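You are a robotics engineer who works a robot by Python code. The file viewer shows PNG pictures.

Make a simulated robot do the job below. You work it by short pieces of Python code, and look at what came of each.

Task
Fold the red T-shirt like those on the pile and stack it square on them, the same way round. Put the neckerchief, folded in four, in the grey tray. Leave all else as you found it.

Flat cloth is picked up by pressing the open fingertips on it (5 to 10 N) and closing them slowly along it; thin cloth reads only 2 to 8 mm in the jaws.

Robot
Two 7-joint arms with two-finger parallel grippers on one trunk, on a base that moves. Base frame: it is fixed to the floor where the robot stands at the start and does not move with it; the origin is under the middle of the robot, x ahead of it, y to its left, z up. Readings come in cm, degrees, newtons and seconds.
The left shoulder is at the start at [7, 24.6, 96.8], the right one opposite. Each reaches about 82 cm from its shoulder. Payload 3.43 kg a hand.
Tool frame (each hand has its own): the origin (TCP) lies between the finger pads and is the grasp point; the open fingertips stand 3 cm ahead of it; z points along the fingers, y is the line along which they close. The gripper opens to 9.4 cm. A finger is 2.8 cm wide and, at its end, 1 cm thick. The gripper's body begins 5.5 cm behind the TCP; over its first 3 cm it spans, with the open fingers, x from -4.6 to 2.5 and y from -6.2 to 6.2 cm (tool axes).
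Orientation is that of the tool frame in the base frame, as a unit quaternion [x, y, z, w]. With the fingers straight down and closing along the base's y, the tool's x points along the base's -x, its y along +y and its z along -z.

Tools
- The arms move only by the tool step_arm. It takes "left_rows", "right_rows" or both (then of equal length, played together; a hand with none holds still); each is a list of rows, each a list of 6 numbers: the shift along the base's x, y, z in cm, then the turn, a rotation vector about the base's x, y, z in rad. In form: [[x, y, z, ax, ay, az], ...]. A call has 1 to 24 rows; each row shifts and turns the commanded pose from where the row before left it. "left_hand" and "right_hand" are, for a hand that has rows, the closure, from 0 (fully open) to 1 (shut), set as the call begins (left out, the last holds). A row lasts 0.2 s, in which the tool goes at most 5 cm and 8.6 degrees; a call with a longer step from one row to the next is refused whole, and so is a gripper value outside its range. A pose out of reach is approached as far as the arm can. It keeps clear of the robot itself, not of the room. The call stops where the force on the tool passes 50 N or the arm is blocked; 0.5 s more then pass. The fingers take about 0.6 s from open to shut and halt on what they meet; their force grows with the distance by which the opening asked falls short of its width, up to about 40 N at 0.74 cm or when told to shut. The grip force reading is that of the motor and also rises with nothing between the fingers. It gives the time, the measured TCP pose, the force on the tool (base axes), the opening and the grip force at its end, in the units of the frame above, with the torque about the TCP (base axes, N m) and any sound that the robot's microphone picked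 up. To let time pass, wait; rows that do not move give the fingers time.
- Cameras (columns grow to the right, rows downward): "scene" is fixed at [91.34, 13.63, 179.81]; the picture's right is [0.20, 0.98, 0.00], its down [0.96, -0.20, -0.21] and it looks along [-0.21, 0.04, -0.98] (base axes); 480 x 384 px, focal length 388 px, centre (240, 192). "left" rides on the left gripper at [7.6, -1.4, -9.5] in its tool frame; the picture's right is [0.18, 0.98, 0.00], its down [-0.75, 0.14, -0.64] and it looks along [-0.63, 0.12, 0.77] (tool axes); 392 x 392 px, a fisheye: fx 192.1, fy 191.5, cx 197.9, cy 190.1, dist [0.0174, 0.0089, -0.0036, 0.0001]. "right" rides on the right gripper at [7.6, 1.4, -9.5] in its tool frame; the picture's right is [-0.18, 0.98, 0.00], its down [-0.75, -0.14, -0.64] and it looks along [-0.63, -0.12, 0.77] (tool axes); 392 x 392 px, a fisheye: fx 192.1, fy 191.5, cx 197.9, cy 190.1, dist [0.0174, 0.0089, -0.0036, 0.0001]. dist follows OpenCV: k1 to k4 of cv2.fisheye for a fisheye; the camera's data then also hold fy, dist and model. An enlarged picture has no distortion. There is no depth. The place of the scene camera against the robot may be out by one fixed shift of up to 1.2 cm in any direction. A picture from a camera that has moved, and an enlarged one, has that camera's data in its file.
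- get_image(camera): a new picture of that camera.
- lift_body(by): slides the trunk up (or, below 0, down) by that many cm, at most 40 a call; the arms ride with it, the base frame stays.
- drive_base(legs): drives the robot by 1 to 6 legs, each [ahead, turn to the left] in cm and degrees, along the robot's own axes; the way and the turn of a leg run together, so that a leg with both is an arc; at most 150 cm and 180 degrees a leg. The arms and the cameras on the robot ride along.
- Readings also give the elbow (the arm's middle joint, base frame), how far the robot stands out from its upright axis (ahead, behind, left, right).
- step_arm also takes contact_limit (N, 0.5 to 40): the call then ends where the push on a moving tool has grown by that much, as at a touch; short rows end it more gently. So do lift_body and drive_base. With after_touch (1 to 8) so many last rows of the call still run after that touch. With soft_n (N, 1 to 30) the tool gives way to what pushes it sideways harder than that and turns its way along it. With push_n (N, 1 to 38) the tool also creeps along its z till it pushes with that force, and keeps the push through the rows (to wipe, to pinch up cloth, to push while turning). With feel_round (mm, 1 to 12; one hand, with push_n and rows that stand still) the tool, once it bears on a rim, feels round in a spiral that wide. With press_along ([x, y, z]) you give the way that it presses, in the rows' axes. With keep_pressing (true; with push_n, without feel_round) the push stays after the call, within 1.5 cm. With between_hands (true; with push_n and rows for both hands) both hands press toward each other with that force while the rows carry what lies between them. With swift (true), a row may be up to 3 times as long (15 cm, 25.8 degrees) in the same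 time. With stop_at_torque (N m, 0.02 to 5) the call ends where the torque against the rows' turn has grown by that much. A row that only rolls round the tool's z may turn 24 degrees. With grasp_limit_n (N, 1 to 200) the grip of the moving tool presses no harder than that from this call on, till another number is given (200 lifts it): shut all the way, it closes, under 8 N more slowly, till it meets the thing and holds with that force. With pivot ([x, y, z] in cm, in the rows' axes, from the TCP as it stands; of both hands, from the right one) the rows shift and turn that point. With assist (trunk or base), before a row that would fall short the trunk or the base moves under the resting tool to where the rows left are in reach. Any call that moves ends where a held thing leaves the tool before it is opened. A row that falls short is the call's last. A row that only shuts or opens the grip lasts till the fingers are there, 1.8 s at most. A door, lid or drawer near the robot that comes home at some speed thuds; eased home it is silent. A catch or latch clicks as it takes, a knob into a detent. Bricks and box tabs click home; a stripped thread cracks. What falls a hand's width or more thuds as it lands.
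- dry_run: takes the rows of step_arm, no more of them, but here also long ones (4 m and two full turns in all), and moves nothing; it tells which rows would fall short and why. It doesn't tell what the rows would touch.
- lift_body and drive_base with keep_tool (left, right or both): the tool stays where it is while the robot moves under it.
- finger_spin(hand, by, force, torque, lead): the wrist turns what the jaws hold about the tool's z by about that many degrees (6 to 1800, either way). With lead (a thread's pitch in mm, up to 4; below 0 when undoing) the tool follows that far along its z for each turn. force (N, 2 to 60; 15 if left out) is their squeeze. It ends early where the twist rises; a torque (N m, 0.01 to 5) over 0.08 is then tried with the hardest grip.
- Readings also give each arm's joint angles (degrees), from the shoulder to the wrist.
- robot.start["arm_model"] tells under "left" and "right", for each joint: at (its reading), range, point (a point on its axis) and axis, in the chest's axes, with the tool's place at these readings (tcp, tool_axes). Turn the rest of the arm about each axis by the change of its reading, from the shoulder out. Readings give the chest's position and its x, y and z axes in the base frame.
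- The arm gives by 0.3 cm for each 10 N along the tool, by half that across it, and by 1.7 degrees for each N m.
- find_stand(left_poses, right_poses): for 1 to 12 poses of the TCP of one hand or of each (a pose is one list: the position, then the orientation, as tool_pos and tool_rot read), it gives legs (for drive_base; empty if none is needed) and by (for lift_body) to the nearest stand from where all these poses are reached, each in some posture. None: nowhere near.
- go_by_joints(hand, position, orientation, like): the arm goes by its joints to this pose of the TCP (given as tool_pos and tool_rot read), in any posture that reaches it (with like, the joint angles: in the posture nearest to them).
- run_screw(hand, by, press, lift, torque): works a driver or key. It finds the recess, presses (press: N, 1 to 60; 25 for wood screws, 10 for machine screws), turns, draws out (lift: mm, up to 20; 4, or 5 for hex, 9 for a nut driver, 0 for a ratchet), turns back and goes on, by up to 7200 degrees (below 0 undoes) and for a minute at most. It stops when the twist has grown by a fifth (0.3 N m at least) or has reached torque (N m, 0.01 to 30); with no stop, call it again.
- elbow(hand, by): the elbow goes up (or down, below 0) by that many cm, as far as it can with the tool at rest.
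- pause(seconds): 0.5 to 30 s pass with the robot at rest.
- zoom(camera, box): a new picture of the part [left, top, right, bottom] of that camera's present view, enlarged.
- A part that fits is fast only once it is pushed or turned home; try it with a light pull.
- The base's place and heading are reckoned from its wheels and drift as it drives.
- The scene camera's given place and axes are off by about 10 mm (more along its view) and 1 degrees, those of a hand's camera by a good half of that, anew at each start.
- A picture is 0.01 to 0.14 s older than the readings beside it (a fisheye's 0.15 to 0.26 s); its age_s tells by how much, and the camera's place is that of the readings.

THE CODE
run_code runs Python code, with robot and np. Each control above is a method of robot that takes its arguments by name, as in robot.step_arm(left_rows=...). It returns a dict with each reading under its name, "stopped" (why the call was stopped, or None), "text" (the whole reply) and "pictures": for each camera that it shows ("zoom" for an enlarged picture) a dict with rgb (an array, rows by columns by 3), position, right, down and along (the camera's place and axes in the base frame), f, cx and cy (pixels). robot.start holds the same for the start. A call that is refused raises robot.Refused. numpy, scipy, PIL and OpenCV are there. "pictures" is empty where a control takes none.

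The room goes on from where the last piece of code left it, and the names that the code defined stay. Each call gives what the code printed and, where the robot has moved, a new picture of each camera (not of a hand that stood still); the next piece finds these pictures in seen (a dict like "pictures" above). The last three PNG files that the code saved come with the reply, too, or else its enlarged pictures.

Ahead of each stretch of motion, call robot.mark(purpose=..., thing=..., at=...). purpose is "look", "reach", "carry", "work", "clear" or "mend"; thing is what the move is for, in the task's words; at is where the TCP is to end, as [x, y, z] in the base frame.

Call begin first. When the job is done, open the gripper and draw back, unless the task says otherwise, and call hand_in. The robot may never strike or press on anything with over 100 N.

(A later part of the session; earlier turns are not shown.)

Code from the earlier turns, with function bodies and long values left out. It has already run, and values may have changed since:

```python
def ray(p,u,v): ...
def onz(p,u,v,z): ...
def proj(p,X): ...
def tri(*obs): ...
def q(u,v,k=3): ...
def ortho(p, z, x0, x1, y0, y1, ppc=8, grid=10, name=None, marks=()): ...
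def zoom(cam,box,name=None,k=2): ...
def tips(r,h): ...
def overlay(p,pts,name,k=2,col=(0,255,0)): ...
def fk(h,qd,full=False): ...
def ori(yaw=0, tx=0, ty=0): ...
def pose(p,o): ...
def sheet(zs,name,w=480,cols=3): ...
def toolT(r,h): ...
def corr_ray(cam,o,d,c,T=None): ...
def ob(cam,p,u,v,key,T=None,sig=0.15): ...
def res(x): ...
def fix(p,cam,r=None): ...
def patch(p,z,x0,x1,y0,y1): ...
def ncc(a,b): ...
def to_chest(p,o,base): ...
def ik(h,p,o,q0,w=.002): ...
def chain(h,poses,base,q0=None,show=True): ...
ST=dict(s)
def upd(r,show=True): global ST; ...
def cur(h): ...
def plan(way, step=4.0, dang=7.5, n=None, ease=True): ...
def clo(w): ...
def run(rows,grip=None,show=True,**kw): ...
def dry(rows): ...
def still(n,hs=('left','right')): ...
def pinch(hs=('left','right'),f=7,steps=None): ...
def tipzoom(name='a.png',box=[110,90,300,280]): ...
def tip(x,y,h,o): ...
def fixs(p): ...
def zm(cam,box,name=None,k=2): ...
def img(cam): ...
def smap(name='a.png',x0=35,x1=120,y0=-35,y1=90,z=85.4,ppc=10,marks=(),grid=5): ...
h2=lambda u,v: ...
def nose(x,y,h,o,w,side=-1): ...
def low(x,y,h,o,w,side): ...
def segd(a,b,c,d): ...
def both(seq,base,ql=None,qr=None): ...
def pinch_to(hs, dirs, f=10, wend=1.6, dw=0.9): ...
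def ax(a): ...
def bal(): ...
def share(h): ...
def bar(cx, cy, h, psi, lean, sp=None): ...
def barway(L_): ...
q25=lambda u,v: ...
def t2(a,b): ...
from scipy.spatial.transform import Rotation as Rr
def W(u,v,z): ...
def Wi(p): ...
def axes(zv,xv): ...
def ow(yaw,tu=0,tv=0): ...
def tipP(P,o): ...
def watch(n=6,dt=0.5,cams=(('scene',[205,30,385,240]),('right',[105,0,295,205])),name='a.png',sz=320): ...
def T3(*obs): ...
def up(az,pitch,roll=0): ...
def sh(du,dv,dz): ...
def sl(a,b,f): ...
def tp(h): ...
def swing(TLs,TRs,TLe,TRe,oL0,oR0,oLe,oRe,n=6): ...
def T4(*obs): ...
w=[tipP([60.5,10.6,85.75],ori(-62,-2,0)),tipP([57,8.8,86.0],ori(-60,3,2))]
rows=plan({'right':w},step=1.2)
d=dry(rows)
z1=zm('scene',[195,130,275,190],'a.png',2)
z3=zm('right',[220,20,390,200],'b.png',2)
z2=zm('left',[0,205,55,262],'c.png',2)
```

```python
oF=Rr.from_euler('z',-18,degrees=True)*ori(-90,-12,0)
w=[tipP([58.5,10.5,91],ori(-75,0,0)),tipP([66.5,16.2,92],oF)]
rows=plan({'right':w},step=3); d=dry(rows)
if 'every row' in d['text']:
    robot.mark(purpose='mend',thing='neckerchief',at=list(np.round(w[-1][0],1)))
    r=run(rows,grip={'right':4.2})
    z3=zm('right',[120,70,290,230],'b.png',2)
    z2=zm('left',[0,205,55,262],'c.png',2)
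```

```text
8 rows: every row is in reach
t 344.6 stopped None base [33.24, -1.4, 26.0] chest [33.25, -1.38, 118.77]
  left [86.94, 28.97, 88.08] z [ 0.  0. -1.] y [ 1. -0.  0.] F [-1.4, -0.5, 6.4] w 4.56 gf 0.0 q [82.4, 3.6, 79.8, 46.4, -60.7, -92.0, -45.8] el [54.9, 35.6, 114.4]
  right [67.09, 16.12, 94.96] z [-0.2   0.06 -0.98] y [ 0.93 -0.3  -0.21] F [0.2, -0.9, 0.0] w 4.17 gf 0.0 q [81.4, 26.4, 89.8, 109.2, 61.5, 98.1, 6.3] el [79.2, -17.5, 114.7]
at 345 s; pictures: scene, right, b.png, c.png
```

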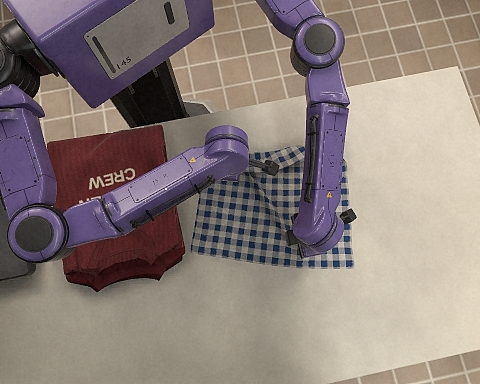

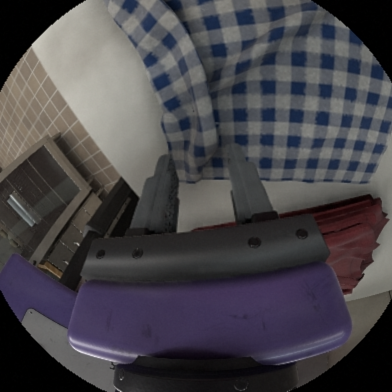

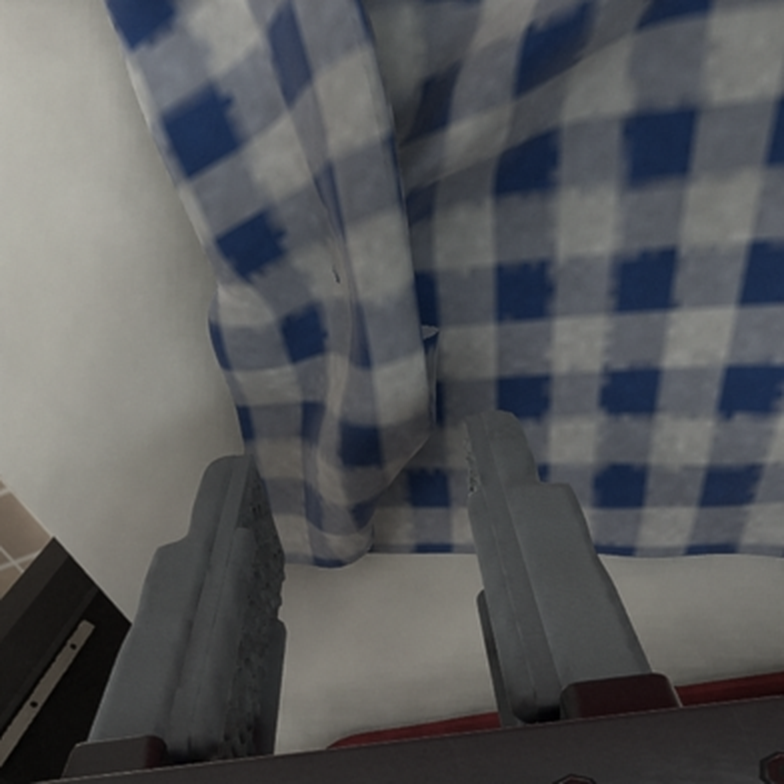

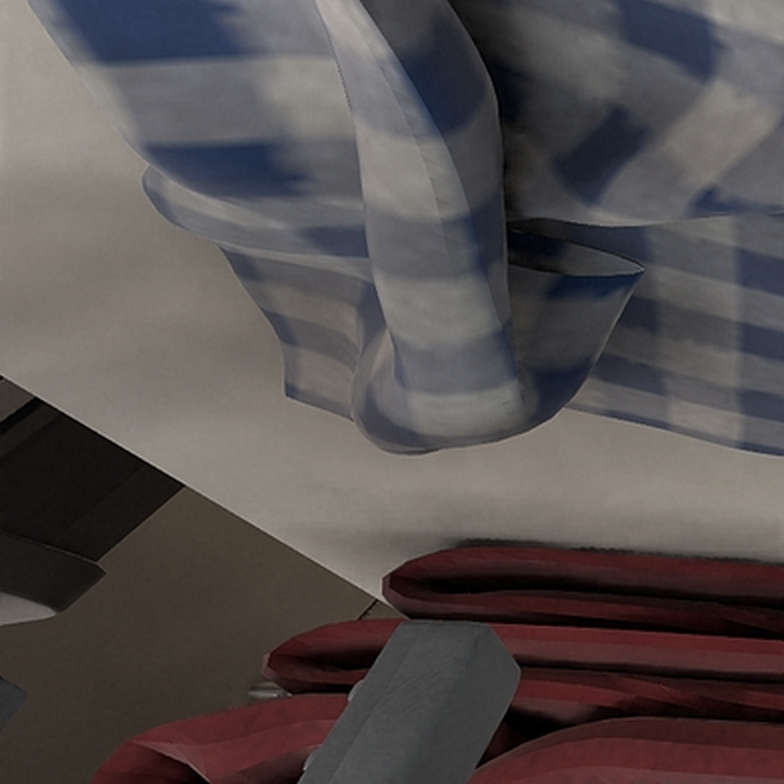

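```python
print('ear',T4((z3,(440,331)),(z2,(643,268))),T4((z3,(440,331)),(z1,(468,548))))
print('l1',T4((z3,(398,392)),(z2,(455,412))),T4((z3,(398,392)),(z1,(457,485))))
print('l2',T4((z3,(378,262)),(z2,(435,325))),T4((z3,(378,262)),(z1,(610,488))))
print('l3',T4((z3,(352,112)),(z2,(410,205))),T4((z3,(352,112)),(z1,(745,495))))
print('s2',T4((z3,(360,445)),(z1,(390,410))))
print('s3',T4((z3,(303,338)),(z1,(512,378))))
print('s4',T4((z3,(250,243)),(z1,(636,352))))
print('base',T4((z3,(525,290)),(z1,(490,662))),T4((z3,(520,395)),(z1,(350,640))))
```

```text
ear (array([67.2, 16.4, 84.8]), [0.08, 0.08]) (array([67.8, 17.3, 87.5]), [0.1, 0.1])
l1 (array([66.6, 16.5, 88.1]), [0.1, 0.1]) (array([67.1, 17.3, 90. ]), [0.07, 0.07])
l2 (array([67.6, 19.3, 88. ]), [0.2, 0.2]) (array([68.4, 20.1, 91.5]), [0.17, 0.17])
l3 (array([68.3, 21.9, 87.6]), [0.22, 0.22]) (array([70. , 22.3, 95.3]), [0.13, 0.13])
s2 (array([65.3, 16.2, 89.4]), [0.23, 0.23])
s3 (array([64.8, 18.8, 88.1]), [0.26, 0.26])
s4 (array([64.9, 21.3, 88.4]), [0.35, 0.35])
base (array([70. , 17.3, 87.1]), [0.05, 0.05]) (array([68.8, 14.6, 86.4]), [0.0, 0.0])
at 345 s; pictures: none, as the robot has not moved
```

```python
w=[tipP([66.9,17.4,89],oF),tipP([66.3,17.6,86.15],oF)]
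rows=plan({'right':w},step=2); d=dry(rows)
if 'every row' in d['text']:
    robot.mark(purpose='mend',thing='neckerchief',at=list(np.round(w[-1][0],1)))
    r=run(rows,grip={'right':4.4})
    z3=zm('right',[120,70,290,230],'a.png',2)
    r=run({'right':np.array([[-0.05,0,-0.1,0,0,0]]*3+[[0]*6]*2)},grip={'right':0})
    z3=zm('right',[120,70,290,230],'b.png',2)
    z2=zm('left',[0,195,65,272],'c.png',2)
```

```text
4 rows: every row is in reach
t 345.9 stopped None base [33.24, -1.39, 26.0] chest [33.29, -1.36, 118.8]
  left [86.99, 28.99, 88.08] z [ 0.  0. -1.] y [ 1. -0.  0.] F [0.5, 0.8, 6.3] w 4.52 gf 0.0 q [82.5, 3.6, 79.7, 46.4, -60.8, -91.9, -45.8] el [54.9, 35.6, 114.5]
  right [66.89, 17.34, 89.03] z [-0.19  0.06 -0.98] y [ 0.93 -0.3  -0.2 ] F [0.7, -0.9, 0.3] w 4.49 gf 0.1 q [75.2, 23.4, 86.7, 104.5, 56.2, 92.7, 7.4] el [78.4, -16.3, 111.5]
t 346.9 stopped None base [33.24, -1.39, 26.0] chest [33.26, -1.39, 118.81]
  left [86.98, 28.99, 88.08] z [ 0.  0. -1.] y [ 1. -0.  0.] F [1.4, 1.1, 6.1] w 4.52 gf 0.0 q [82.4, 3.6, 79.7, 46.3, -60.8, -91.9, -45.8] el [54.9, 35.6, 114.5]
  right [66.81, 17.41, 89.06] z [-0.19  0.07 -0.98] y [ 0.93 -0.3  -0.2 ] F [1.6, -0.9, 6.6] w 0.23 gf 40.1 q [75.2, 23.3, 86.7, 104.5, 56.2, 92.7, 7.5] el [78.4, -16.2, 111.5]
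at 347 s; pictures: scene, right, a.png, b.png, c.png
```

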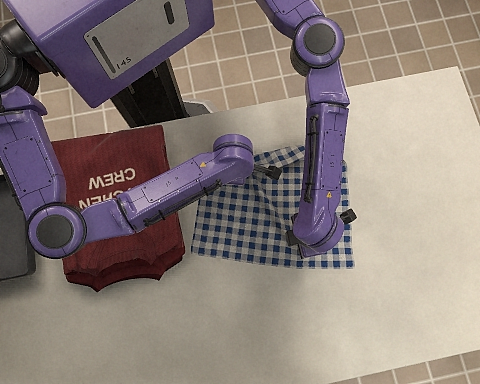

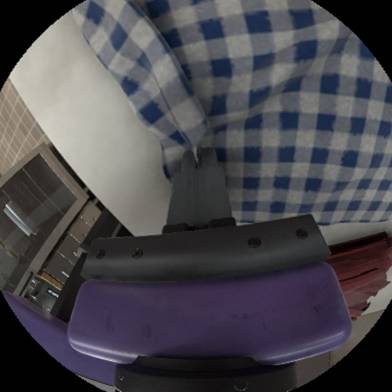

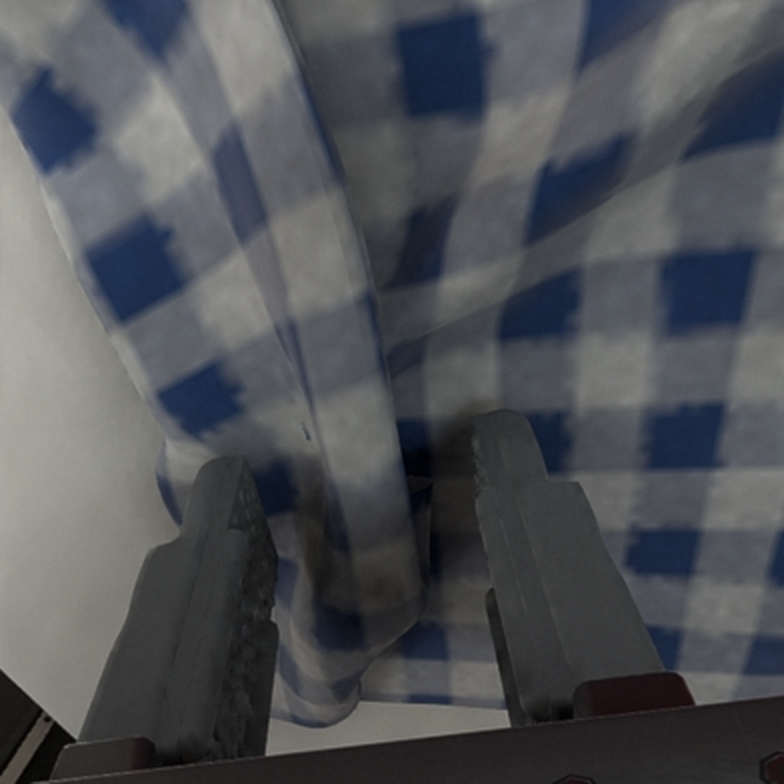

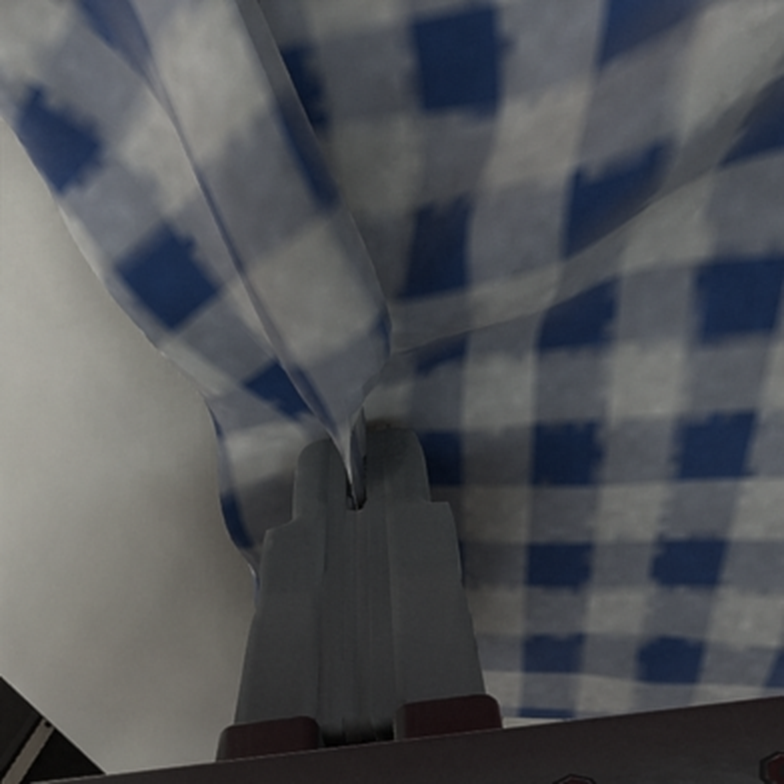

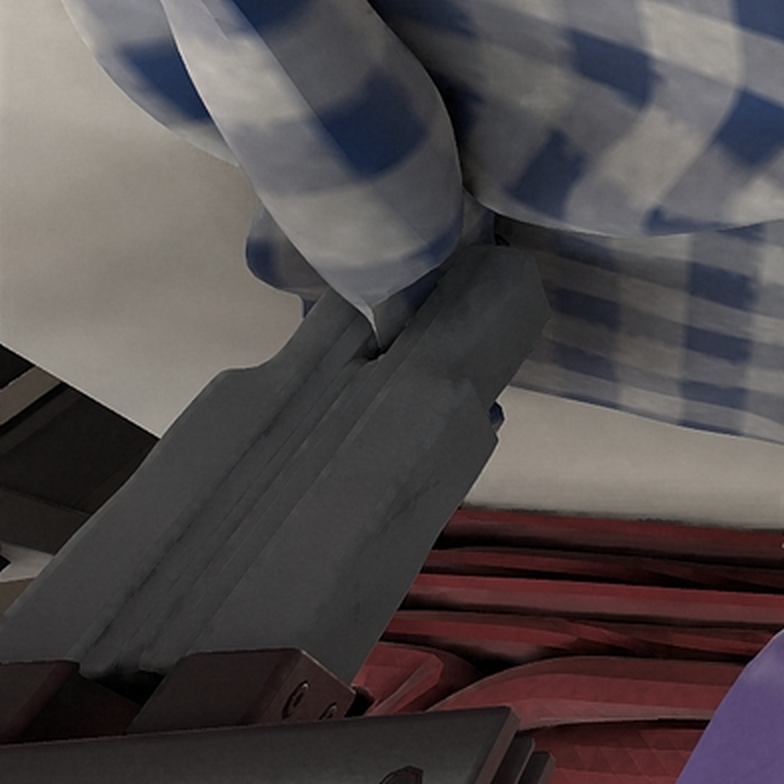

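```python
def oz(az,lean,tv=0): return Rr.from_euler('z',az,degrees=True)*ori(-90,lean,tv)
w1=[tipP([65.5,17.9,88.5],oz(-18,-8)),tipP([62,19,90.2],oz(-15,0))]
for ln in (25,15,8):
    w2=[tipP([58,20.2,88.8],oz(-12,ln*0.6)),tipP([55.7,20.8,86.6],oz(-10,ln))]
    d=dry(plan({'right':w1+w2},step=1.8))
robot.mark(purpose='mend',thing='neckerchief',at=list(np.round(w2[-1][0],1)))
r=run(plan({'right':w1},step=1.8))
z3=zm('right',[100,40,300,230],'b.png',2)
z2=zm('left',[0,185,75,272],'c.png',2)
z1=zm('scene',[185,100,325,215],'a.png',2)
```

```text
10 rows: every row is in reach
10 rows: every row is in reach
10 rows: every row is in reach
t 348.4 stopped None base [33.24, -1.39, 26.0] chest [33.29, -1.37, 118.8]
  left [86.99, 28.99, 88.08] z [ 0.  0. -1.] y [ 1. -0.  0.] F [0.5, 0.8, 6.8] w 4.52 gf 0.1 q [82.5, 3.6, 79.7, 46.4, -60.8, -91.9, -45.8] el [54.9, 35.6, 114.5]
  right [61.98, 18.93, 92.89] z [-0.  0. -1.] y [ 0.96 -0.26 -0.  ] F [0.6, -0.5, 0.2] w 0.23 gf 39.6 q [84.0, 12.5, 83.6, 108.5, 50.5, 101.6, 17.0] el [77.8, -10.6, 115.5]
at 349 s; pictures: scene, right, b.png, c.png, a.png
```

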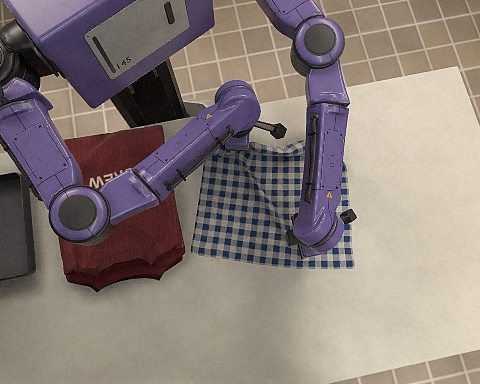

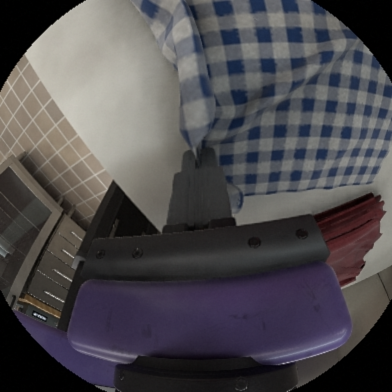

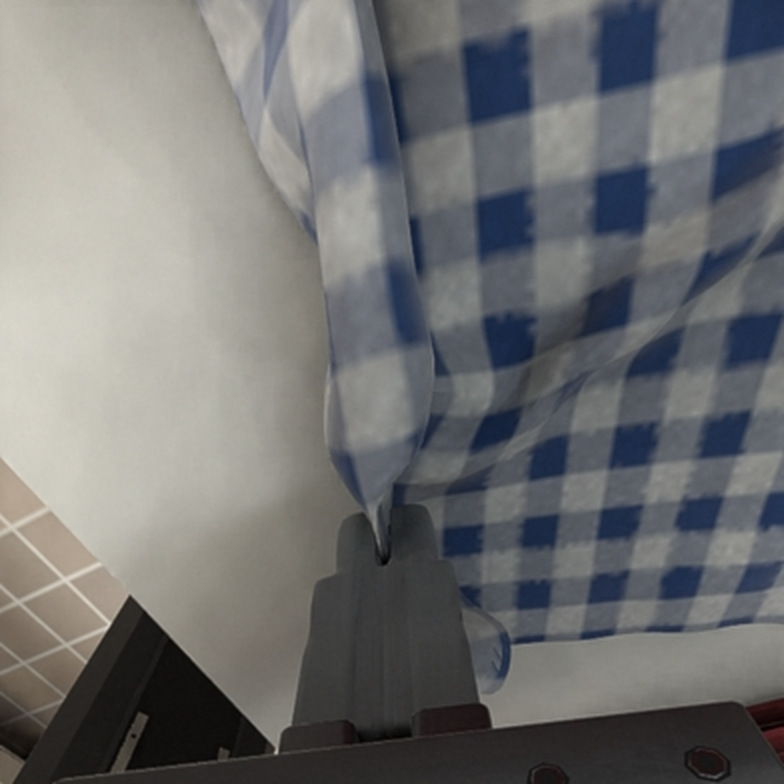

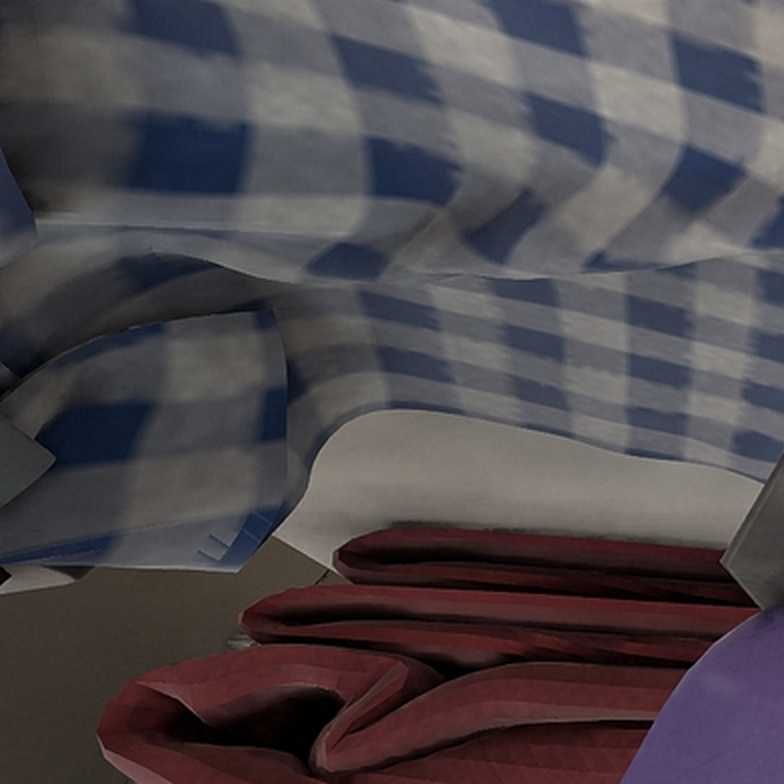

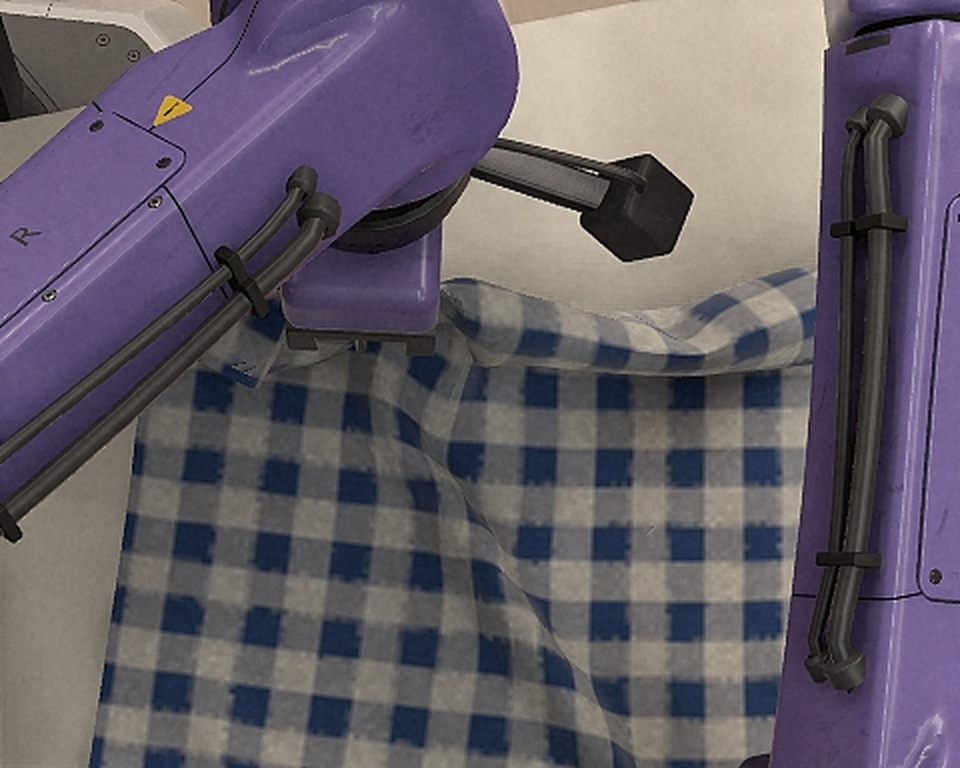

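```python
for ln in (38,32,25):
    w2=[tipP([58.6,20.0,88.6],oz(-12,ln*0.6)),tipP([56.6,20.5,86.9],oz(-10,ln))]
    rows=plan({'right':w2},step=1.5); d=dry(rows)
    if 'every row' in d['text']: break
print(ln)
r=run(rows)
z3=zm('right',[100,40,330,240],'b.png',2)
z2=zm('left',[0,185,75,272],'c.png',2)
z1=zm('scene',[185,100,325,215],'a.png',2)
```

```text
7 rows: every row is in reach
38
t 350.7 stopped None base [33.24, -1.39, 26.0] chest [33.26, -1.36, 119.22]
  left [86.98, 28.98, 88.08] z [ 0.  0. -1.] y [1. 0. 0.] F [0.3, 0.9, 6.4] w 4.52 gf 0.0 q [82.2, 3.3, 79.3, 45.8, -60.8, -91.3, -46.2] el [55.0, 35.5, 114.7]
  right [54.68, 20.87, 89.23] z [ 0.61 -0.11 -0.78] y [ 0.77 -0.13  0.62] F [0.8, 1.0, 0.8] w 0.23 gf 39.7 q [89.2, -23.8, 65.9, 95.5, 26.9, 127.7, 22.3] el [67.0, 3.6, 117.7]
at 351 s; pictures: scene, right, b.png, c.png, a.png
```

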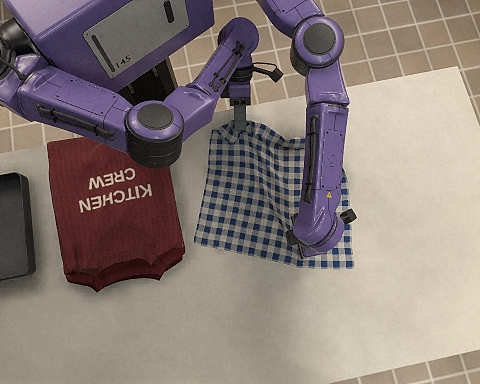

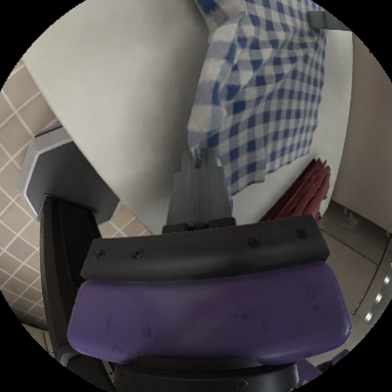

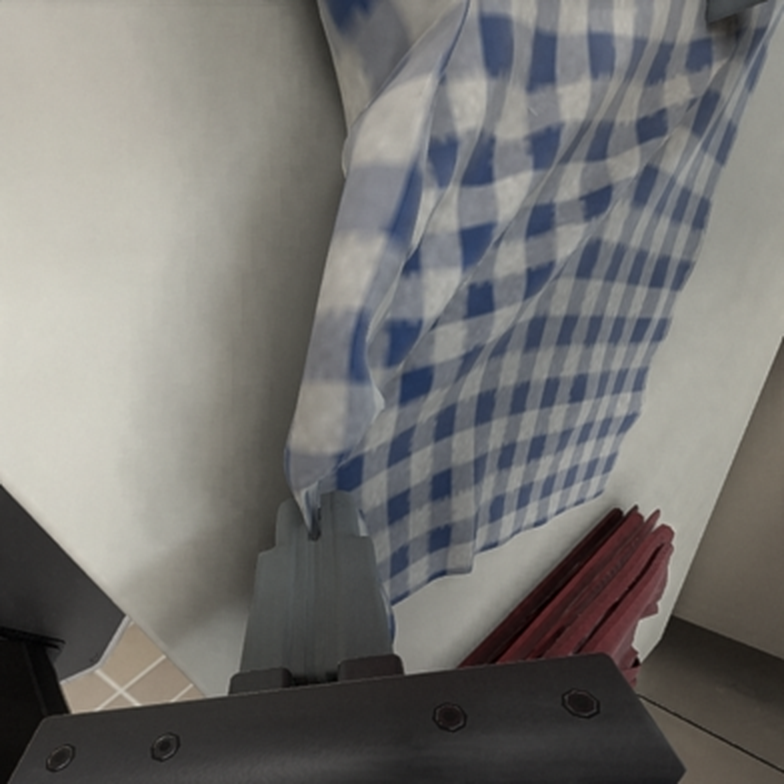

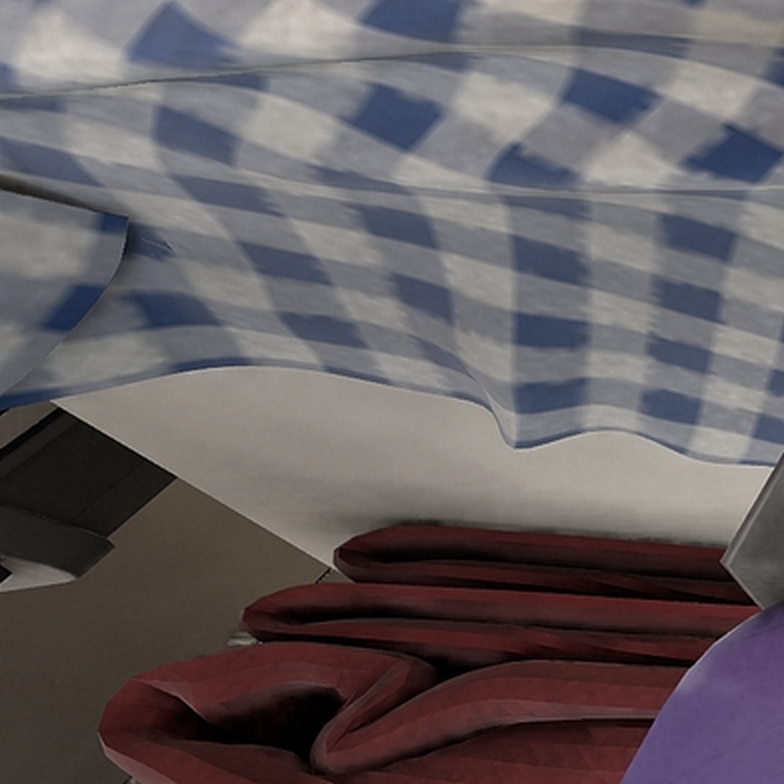

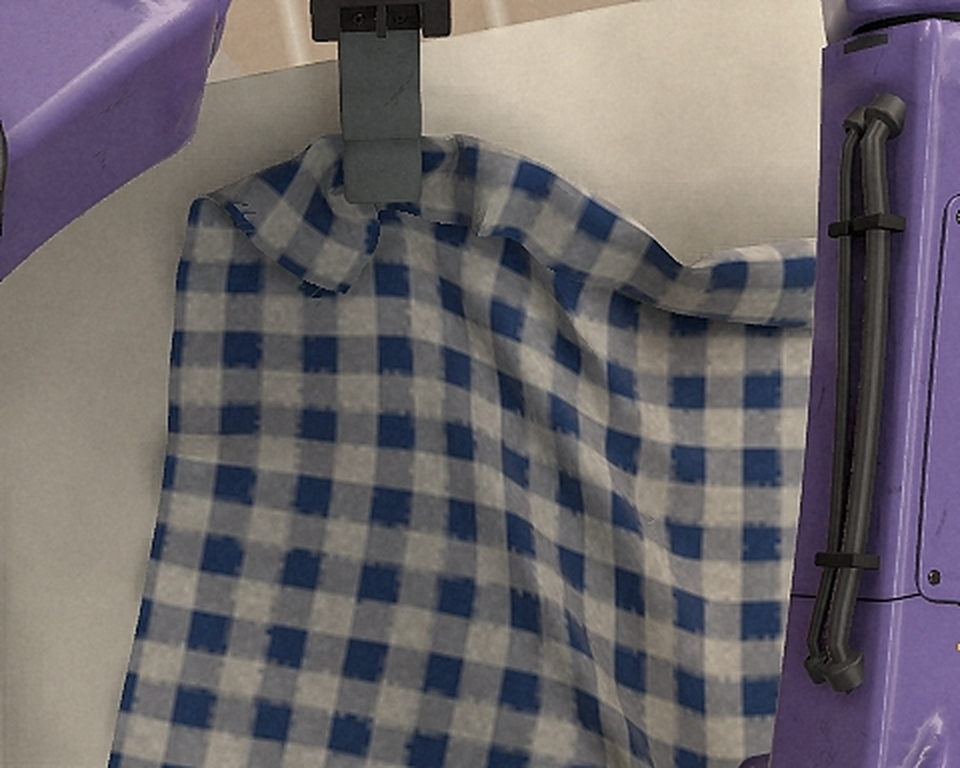

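```python
p,o=cur('right'); T0=tp('right')
w=[tipP(T0-3.2*o.apply([0,0,1])+[0.3,0,0.6],oz(-10,32)),tipP([57,17.5,93],oz(0,6))]
rows=plan({'right':w},step=2.2); d=dry(rows)
if 'every row' in d['text']:
    robot.mark(purpose='clear',thing='neckerchief',at=list(np.round(w[-1][0],1)))
    r=run(still(2,('right',)),grip={'right':2.6},show=False)
    r=run(rows)
    z3=zm('right',[120,60,310,235],'b.png',2)
    z2=zm('left',[0,185,75,272],'c.png',2)
    z1=zm('scene',[185,100,325,215],'a.png',2)
```

```text
6 rows: every row is in reach
t 353.2 stopped None base [33.24, -1.4, 26.0] chest [33.29, -1.38, 119.2]
  left [86.99, 28.98, 88.08] z [ 0.  0. -1.] y [ 1. -0.  0.] F [-0.1, 1.0, 6.3] w 4.52 gf 0.1 q [82.2, 3.3, 79.3, 45.9, -60.8, -91.3, -46.2] el [55.0, 35.5, 114.7]
  right [56.76, 17.46, 96.08] z [ 0.1   0.01 -0.99] y [ 0.99 -0.    0.1 ] F [0.8, -0.3, -0.1] w 2.61 gf 0.1 q [83.0, 7.2, 87.2, 116.2, 39.8, 114.8, 7.5] el [76.7, -8.1, 115.5]
at 353 s; pictures: scene, right, b.png, c.png, a.png
```

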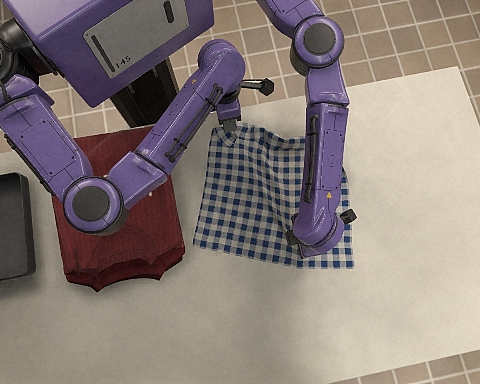

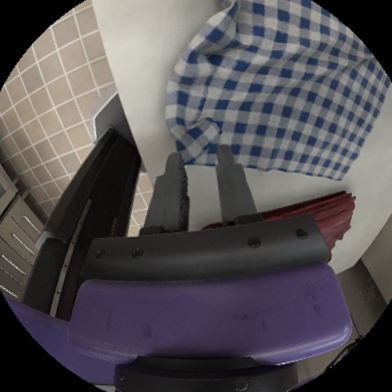

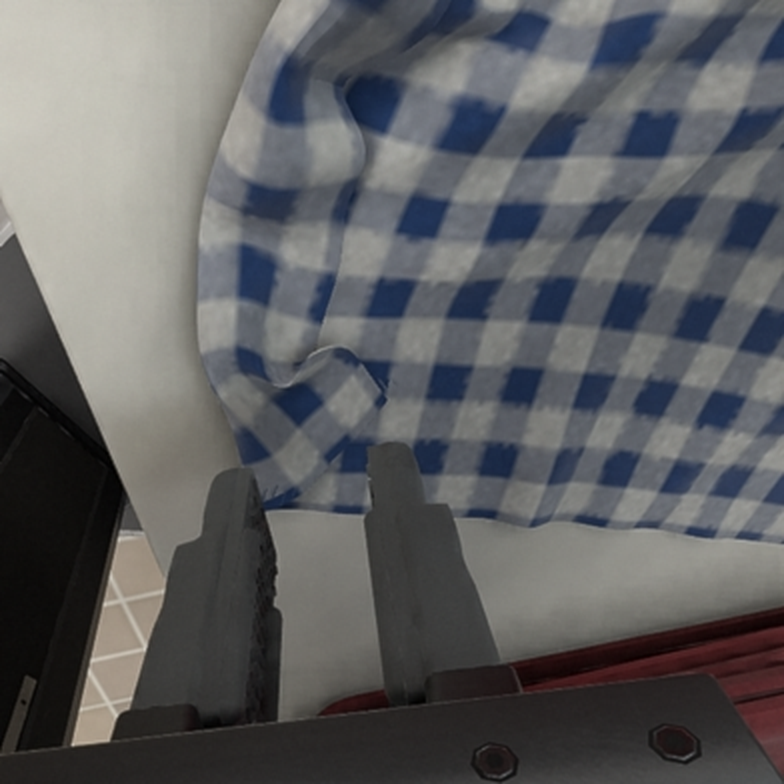

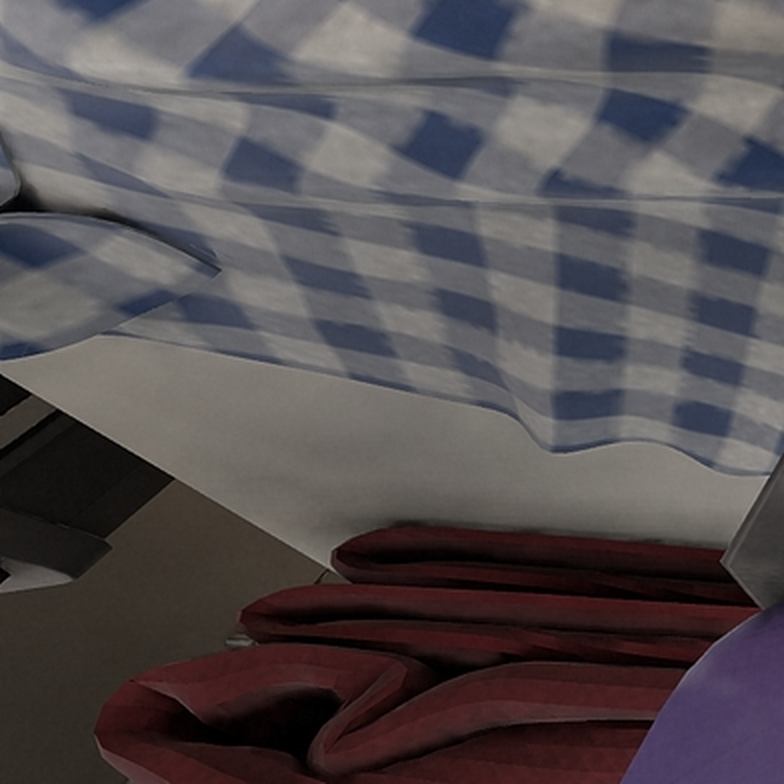

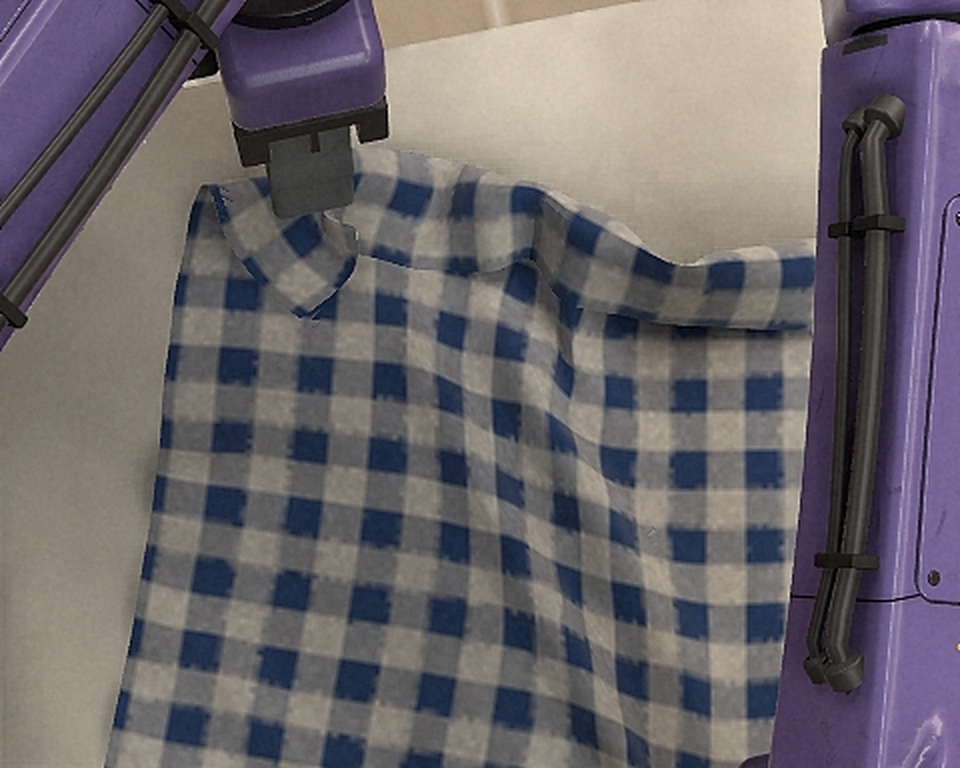

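```python
print('tip',T4((z3,(387,400)),(z2,(220,271))),T4((z1,(312,318)),(z2,(220,271))),T4((z1,(312,318)),(z3,(387,400))))
print('dark',T4((z3,(303,400)),(z1,(302,240))))
print('light',T4((z3,(352,400)),(z1,(312,288))))
print('edgeL',T4((z3,(340,348)),(z1,(357,258))))
print('foldR',T4((z3,(270,505)),(z1,(205,187))))
print('base',T4((z3,(422,385)),(z1,(315,378))),T4((z3,(422,218)),(z1,(452,330))),T4((z3,(425,457)),(z1,(237,365))))
for z in (86,87): print(z,[np.round(onz(z3,*h2(*uv),z),1) for uv in [(387,400),(340,348),(303,400),(270,505),(330,458),(280,385),(200,330)]])
z5=zm('right',[160,110,235,190],'a.png',2)
```

```text
tip (array([60.2, 16.3, 84.9]), [0.14, 0.14]) (array([60.5, 17.4, 85.3]), [0.54, 0.54]) (array([60.3, 17.3, 86.8]), [0.48, 0.48])
dark (array([57.4, 17.8, 86.9]), [0.2, 0.2])
light (array([59.1, 17.6, 86.8]), [0.46, 0.46])
edgeL (array([58.8, 19.5, 87.8]), [0.31, 0.31])
foldR (array([55.3, 14.8, 88.2]), [0.11, 0.11])
base (array([61.9, 16.9, 84.9]), [0.62, 0.62]) (array([61.8, 22.3, 86.3]), [0.52, 0.52]) (array([61.4, 14.4, 86. ]), [0.27, 0.27])
86 [array([60.1, 16.6, 86. ]), array([58.7, 18.7, 86. ]), array([57.2, 17.3, 86. ]), array([55.2, 13.5, 86. ]), array([57.8, 14.9, 86. ]), array([56.6, 17.9, 86. ]), array([54.5, 20.2, 86. ])]
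87 [array([59.9, 17. , 87. ]), array([58.7, 19. , 87. ]), array([57.2, 17.7, 87. ]), array([55.3, 14.1, 87. ]), array([57.7, 15.4, 87. ]), array([56.6, 18.3, 87. ]), array([54.7, 20.4, 87. ])]
at 353 s; pictures: a.png
```

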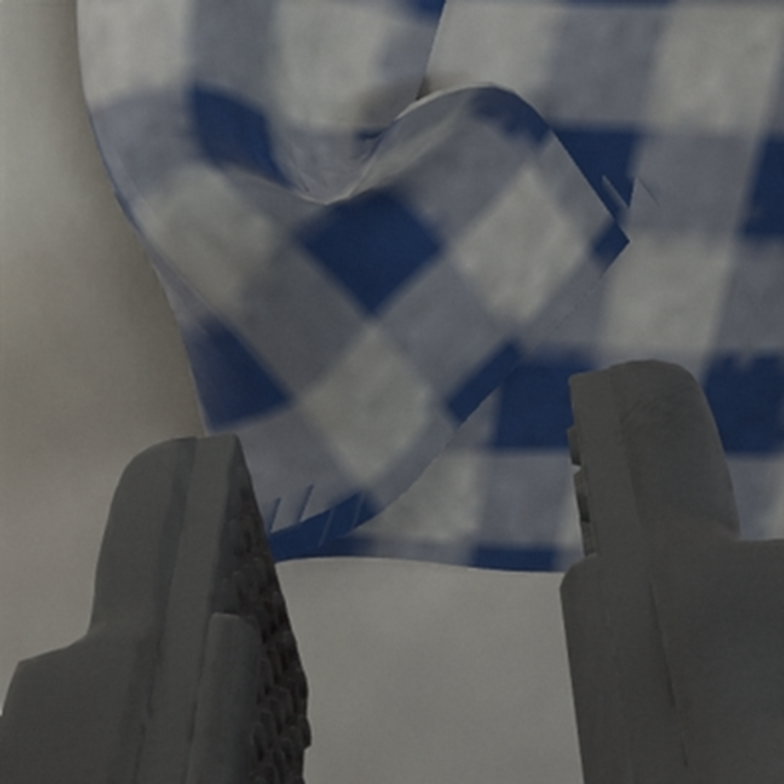

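```python
oC=oz(-12,-1.5)
w=[tipP([58.8,17.2,89],oC),tipP([58.8,17.2,86.3],oC)]
rows=plan({'right':w},step=2.0); rows['right']=np.vstack([rows['right'],[[0,0,-0.4,0,0,0]]*2]); d=dry(rows)
if 'every row' in d['text']:
    robot.mark(purpose='reach',thing='neckerchief',at=[57,17.6,88.2])
    r=run(rows,grip={'right':4.9},show=False)
    r=run(still(3,('right',)),push_n=4)
    z3=zm('right',[130,90,280,228],'a.png',2)
    z2=zm('left',[0,195,65,272],'c.png',2)
```

```text
7 rows: every row is in reach
t 356.1 stopped None base [33.24, -1.39, 26.0] chest [33.27, -1.36, 119.11]
  left [86.99, 28.98, 88.08] z [ 0.  0. -1.] y [ 1. -0.  0.] F [0.2, 1.0, 6.0] w 4.52 gf 0.0 q [82.3, 3.4, 79.3, 45.9, -60.7, -91.4, -46.1] el [55.0, 35.5, 114.7]
  right [58.86, 17.24, 88.37] z [-0.03 -0.   -1.  ] y [ 0.98 -0.2  -0.03] F [0.8, 0.1, 0.6] w 4.91 gf 0.4 q [70.0, 13.2, 85.7, 111.0, 36.3, 106.7, 12.7] el [76.4, -11.6, 109.1]
at 356 s; pictures: scene, right, a.png, c.png
```

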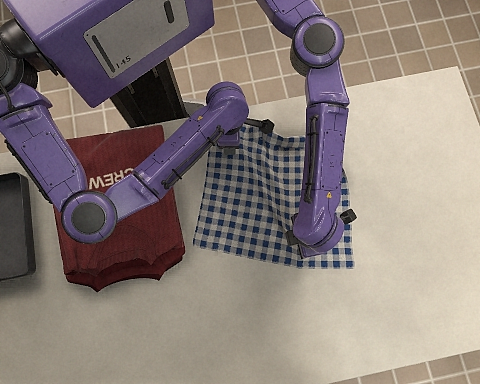

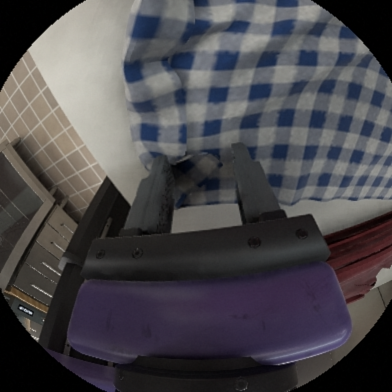

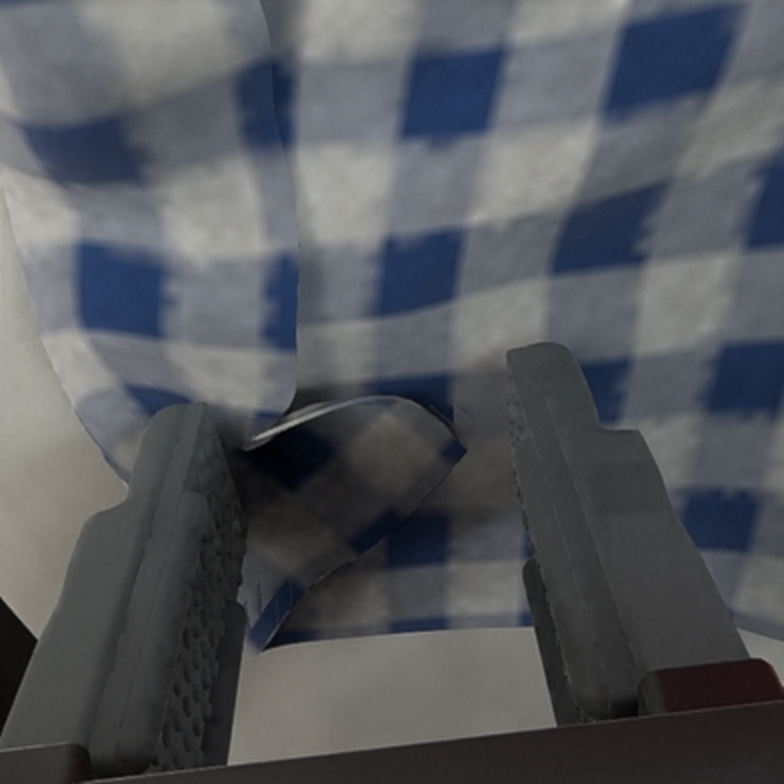

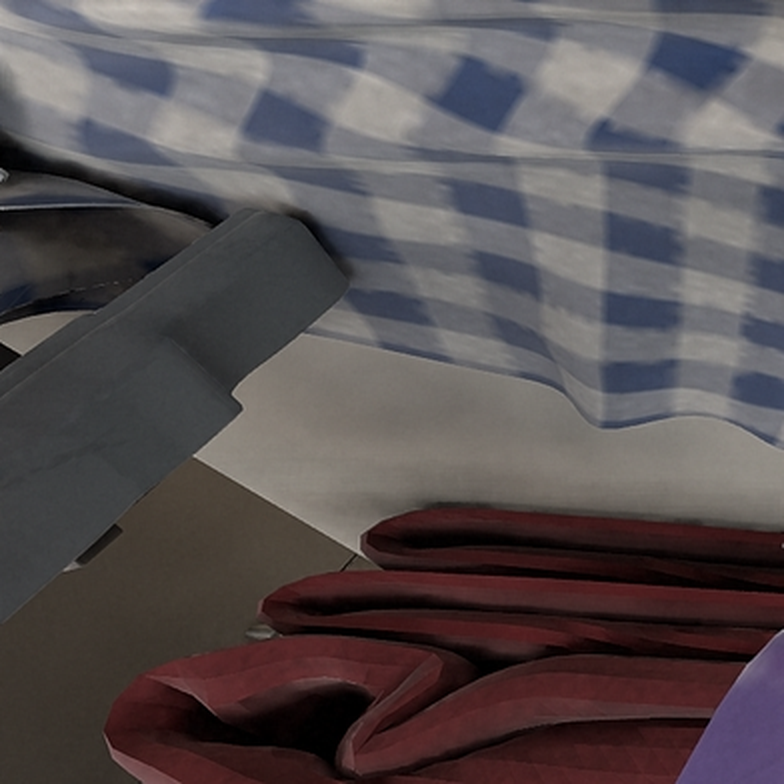

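```python
dvec=np.array([-0.978,0.208,0])
rows={'right':np.array([list(dvec*s)+[0,0,0] for s in (0.5,0.55,0.45,0.3,0,0)])}
r=run(rows,grip={'right':0})
z3=zm('right',[130,90,280,228],'a.png',2)
if ST['right_grip_width']>0.08:
    T0=tp('right')
    w=[tipP(T0+[-1.2,-0.3,4.5],oz(-8,2))]
    robot.mark(purpose='work',thing='neckerchief',at=list(np.round(w[-1][0],1)))
    r=run(plan({'right':w},step=1.8))
z3=zm('right',[110,40,310,228],'b.png',2)
z1=zm('scene',[185,100,325,215],'c.png',2)
```

```text
t 357.4 stopped None base [33.24, -1.39, 26.0] chest [33.27, -1.37, 119.11]
  left [86.99, 28.98, 88.08] z [ 0.  0. -1.] y [ 1. -0.  0.] F [0.0, 1.2, 6.3] w 4.52 gf 0.0 q [82.3, 3.4, 79.3, 45.9, -60.7, -91.4, -46.1] el [55.0, 35.5, 114.7]
  right [57.1, 17.58, 88.32] z [-0.03 -0.   -1.  ] y [ 0.98 -0.2  -0.03] F [1.6, -0.4, 2.3] w 0.2 gf 40.5 q [69.6, 10.8, 85.1, 111.1, 35.5, 107.2, 15.0] el [75.9, -10.5, 108.8]
t 358.5 stopped None base [33.24, -1.39, 26.0] chest [33.28, -1.36, 119.11]
  left [86.99, 28.98, 88.08] z [ 0.  0. -1.] y [ 1. -0.  0.] F [0.3, 1.0, 6.4] w 4.52 gf 0.0 q [82.3, 3.3, 79.3, 45.9, -60.7, -91.4, -46.1] el [55.0, 35.5, 114.7]
  right [55.72, 17.21, 92.79] z [ 0.04 -0.   -1.  ] y [ 0.99 -0.15  0.04] F [0.4, -0.2, -0.1] w 0.2 gf 39.4 q [76.2, 8.0, 86.4, 115.4, 36.8, 112.9, 15.4] el [76.3, -8.8, 112.0]
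at 359 s; pictures: scene, right, a.png, b.png, c.png
```

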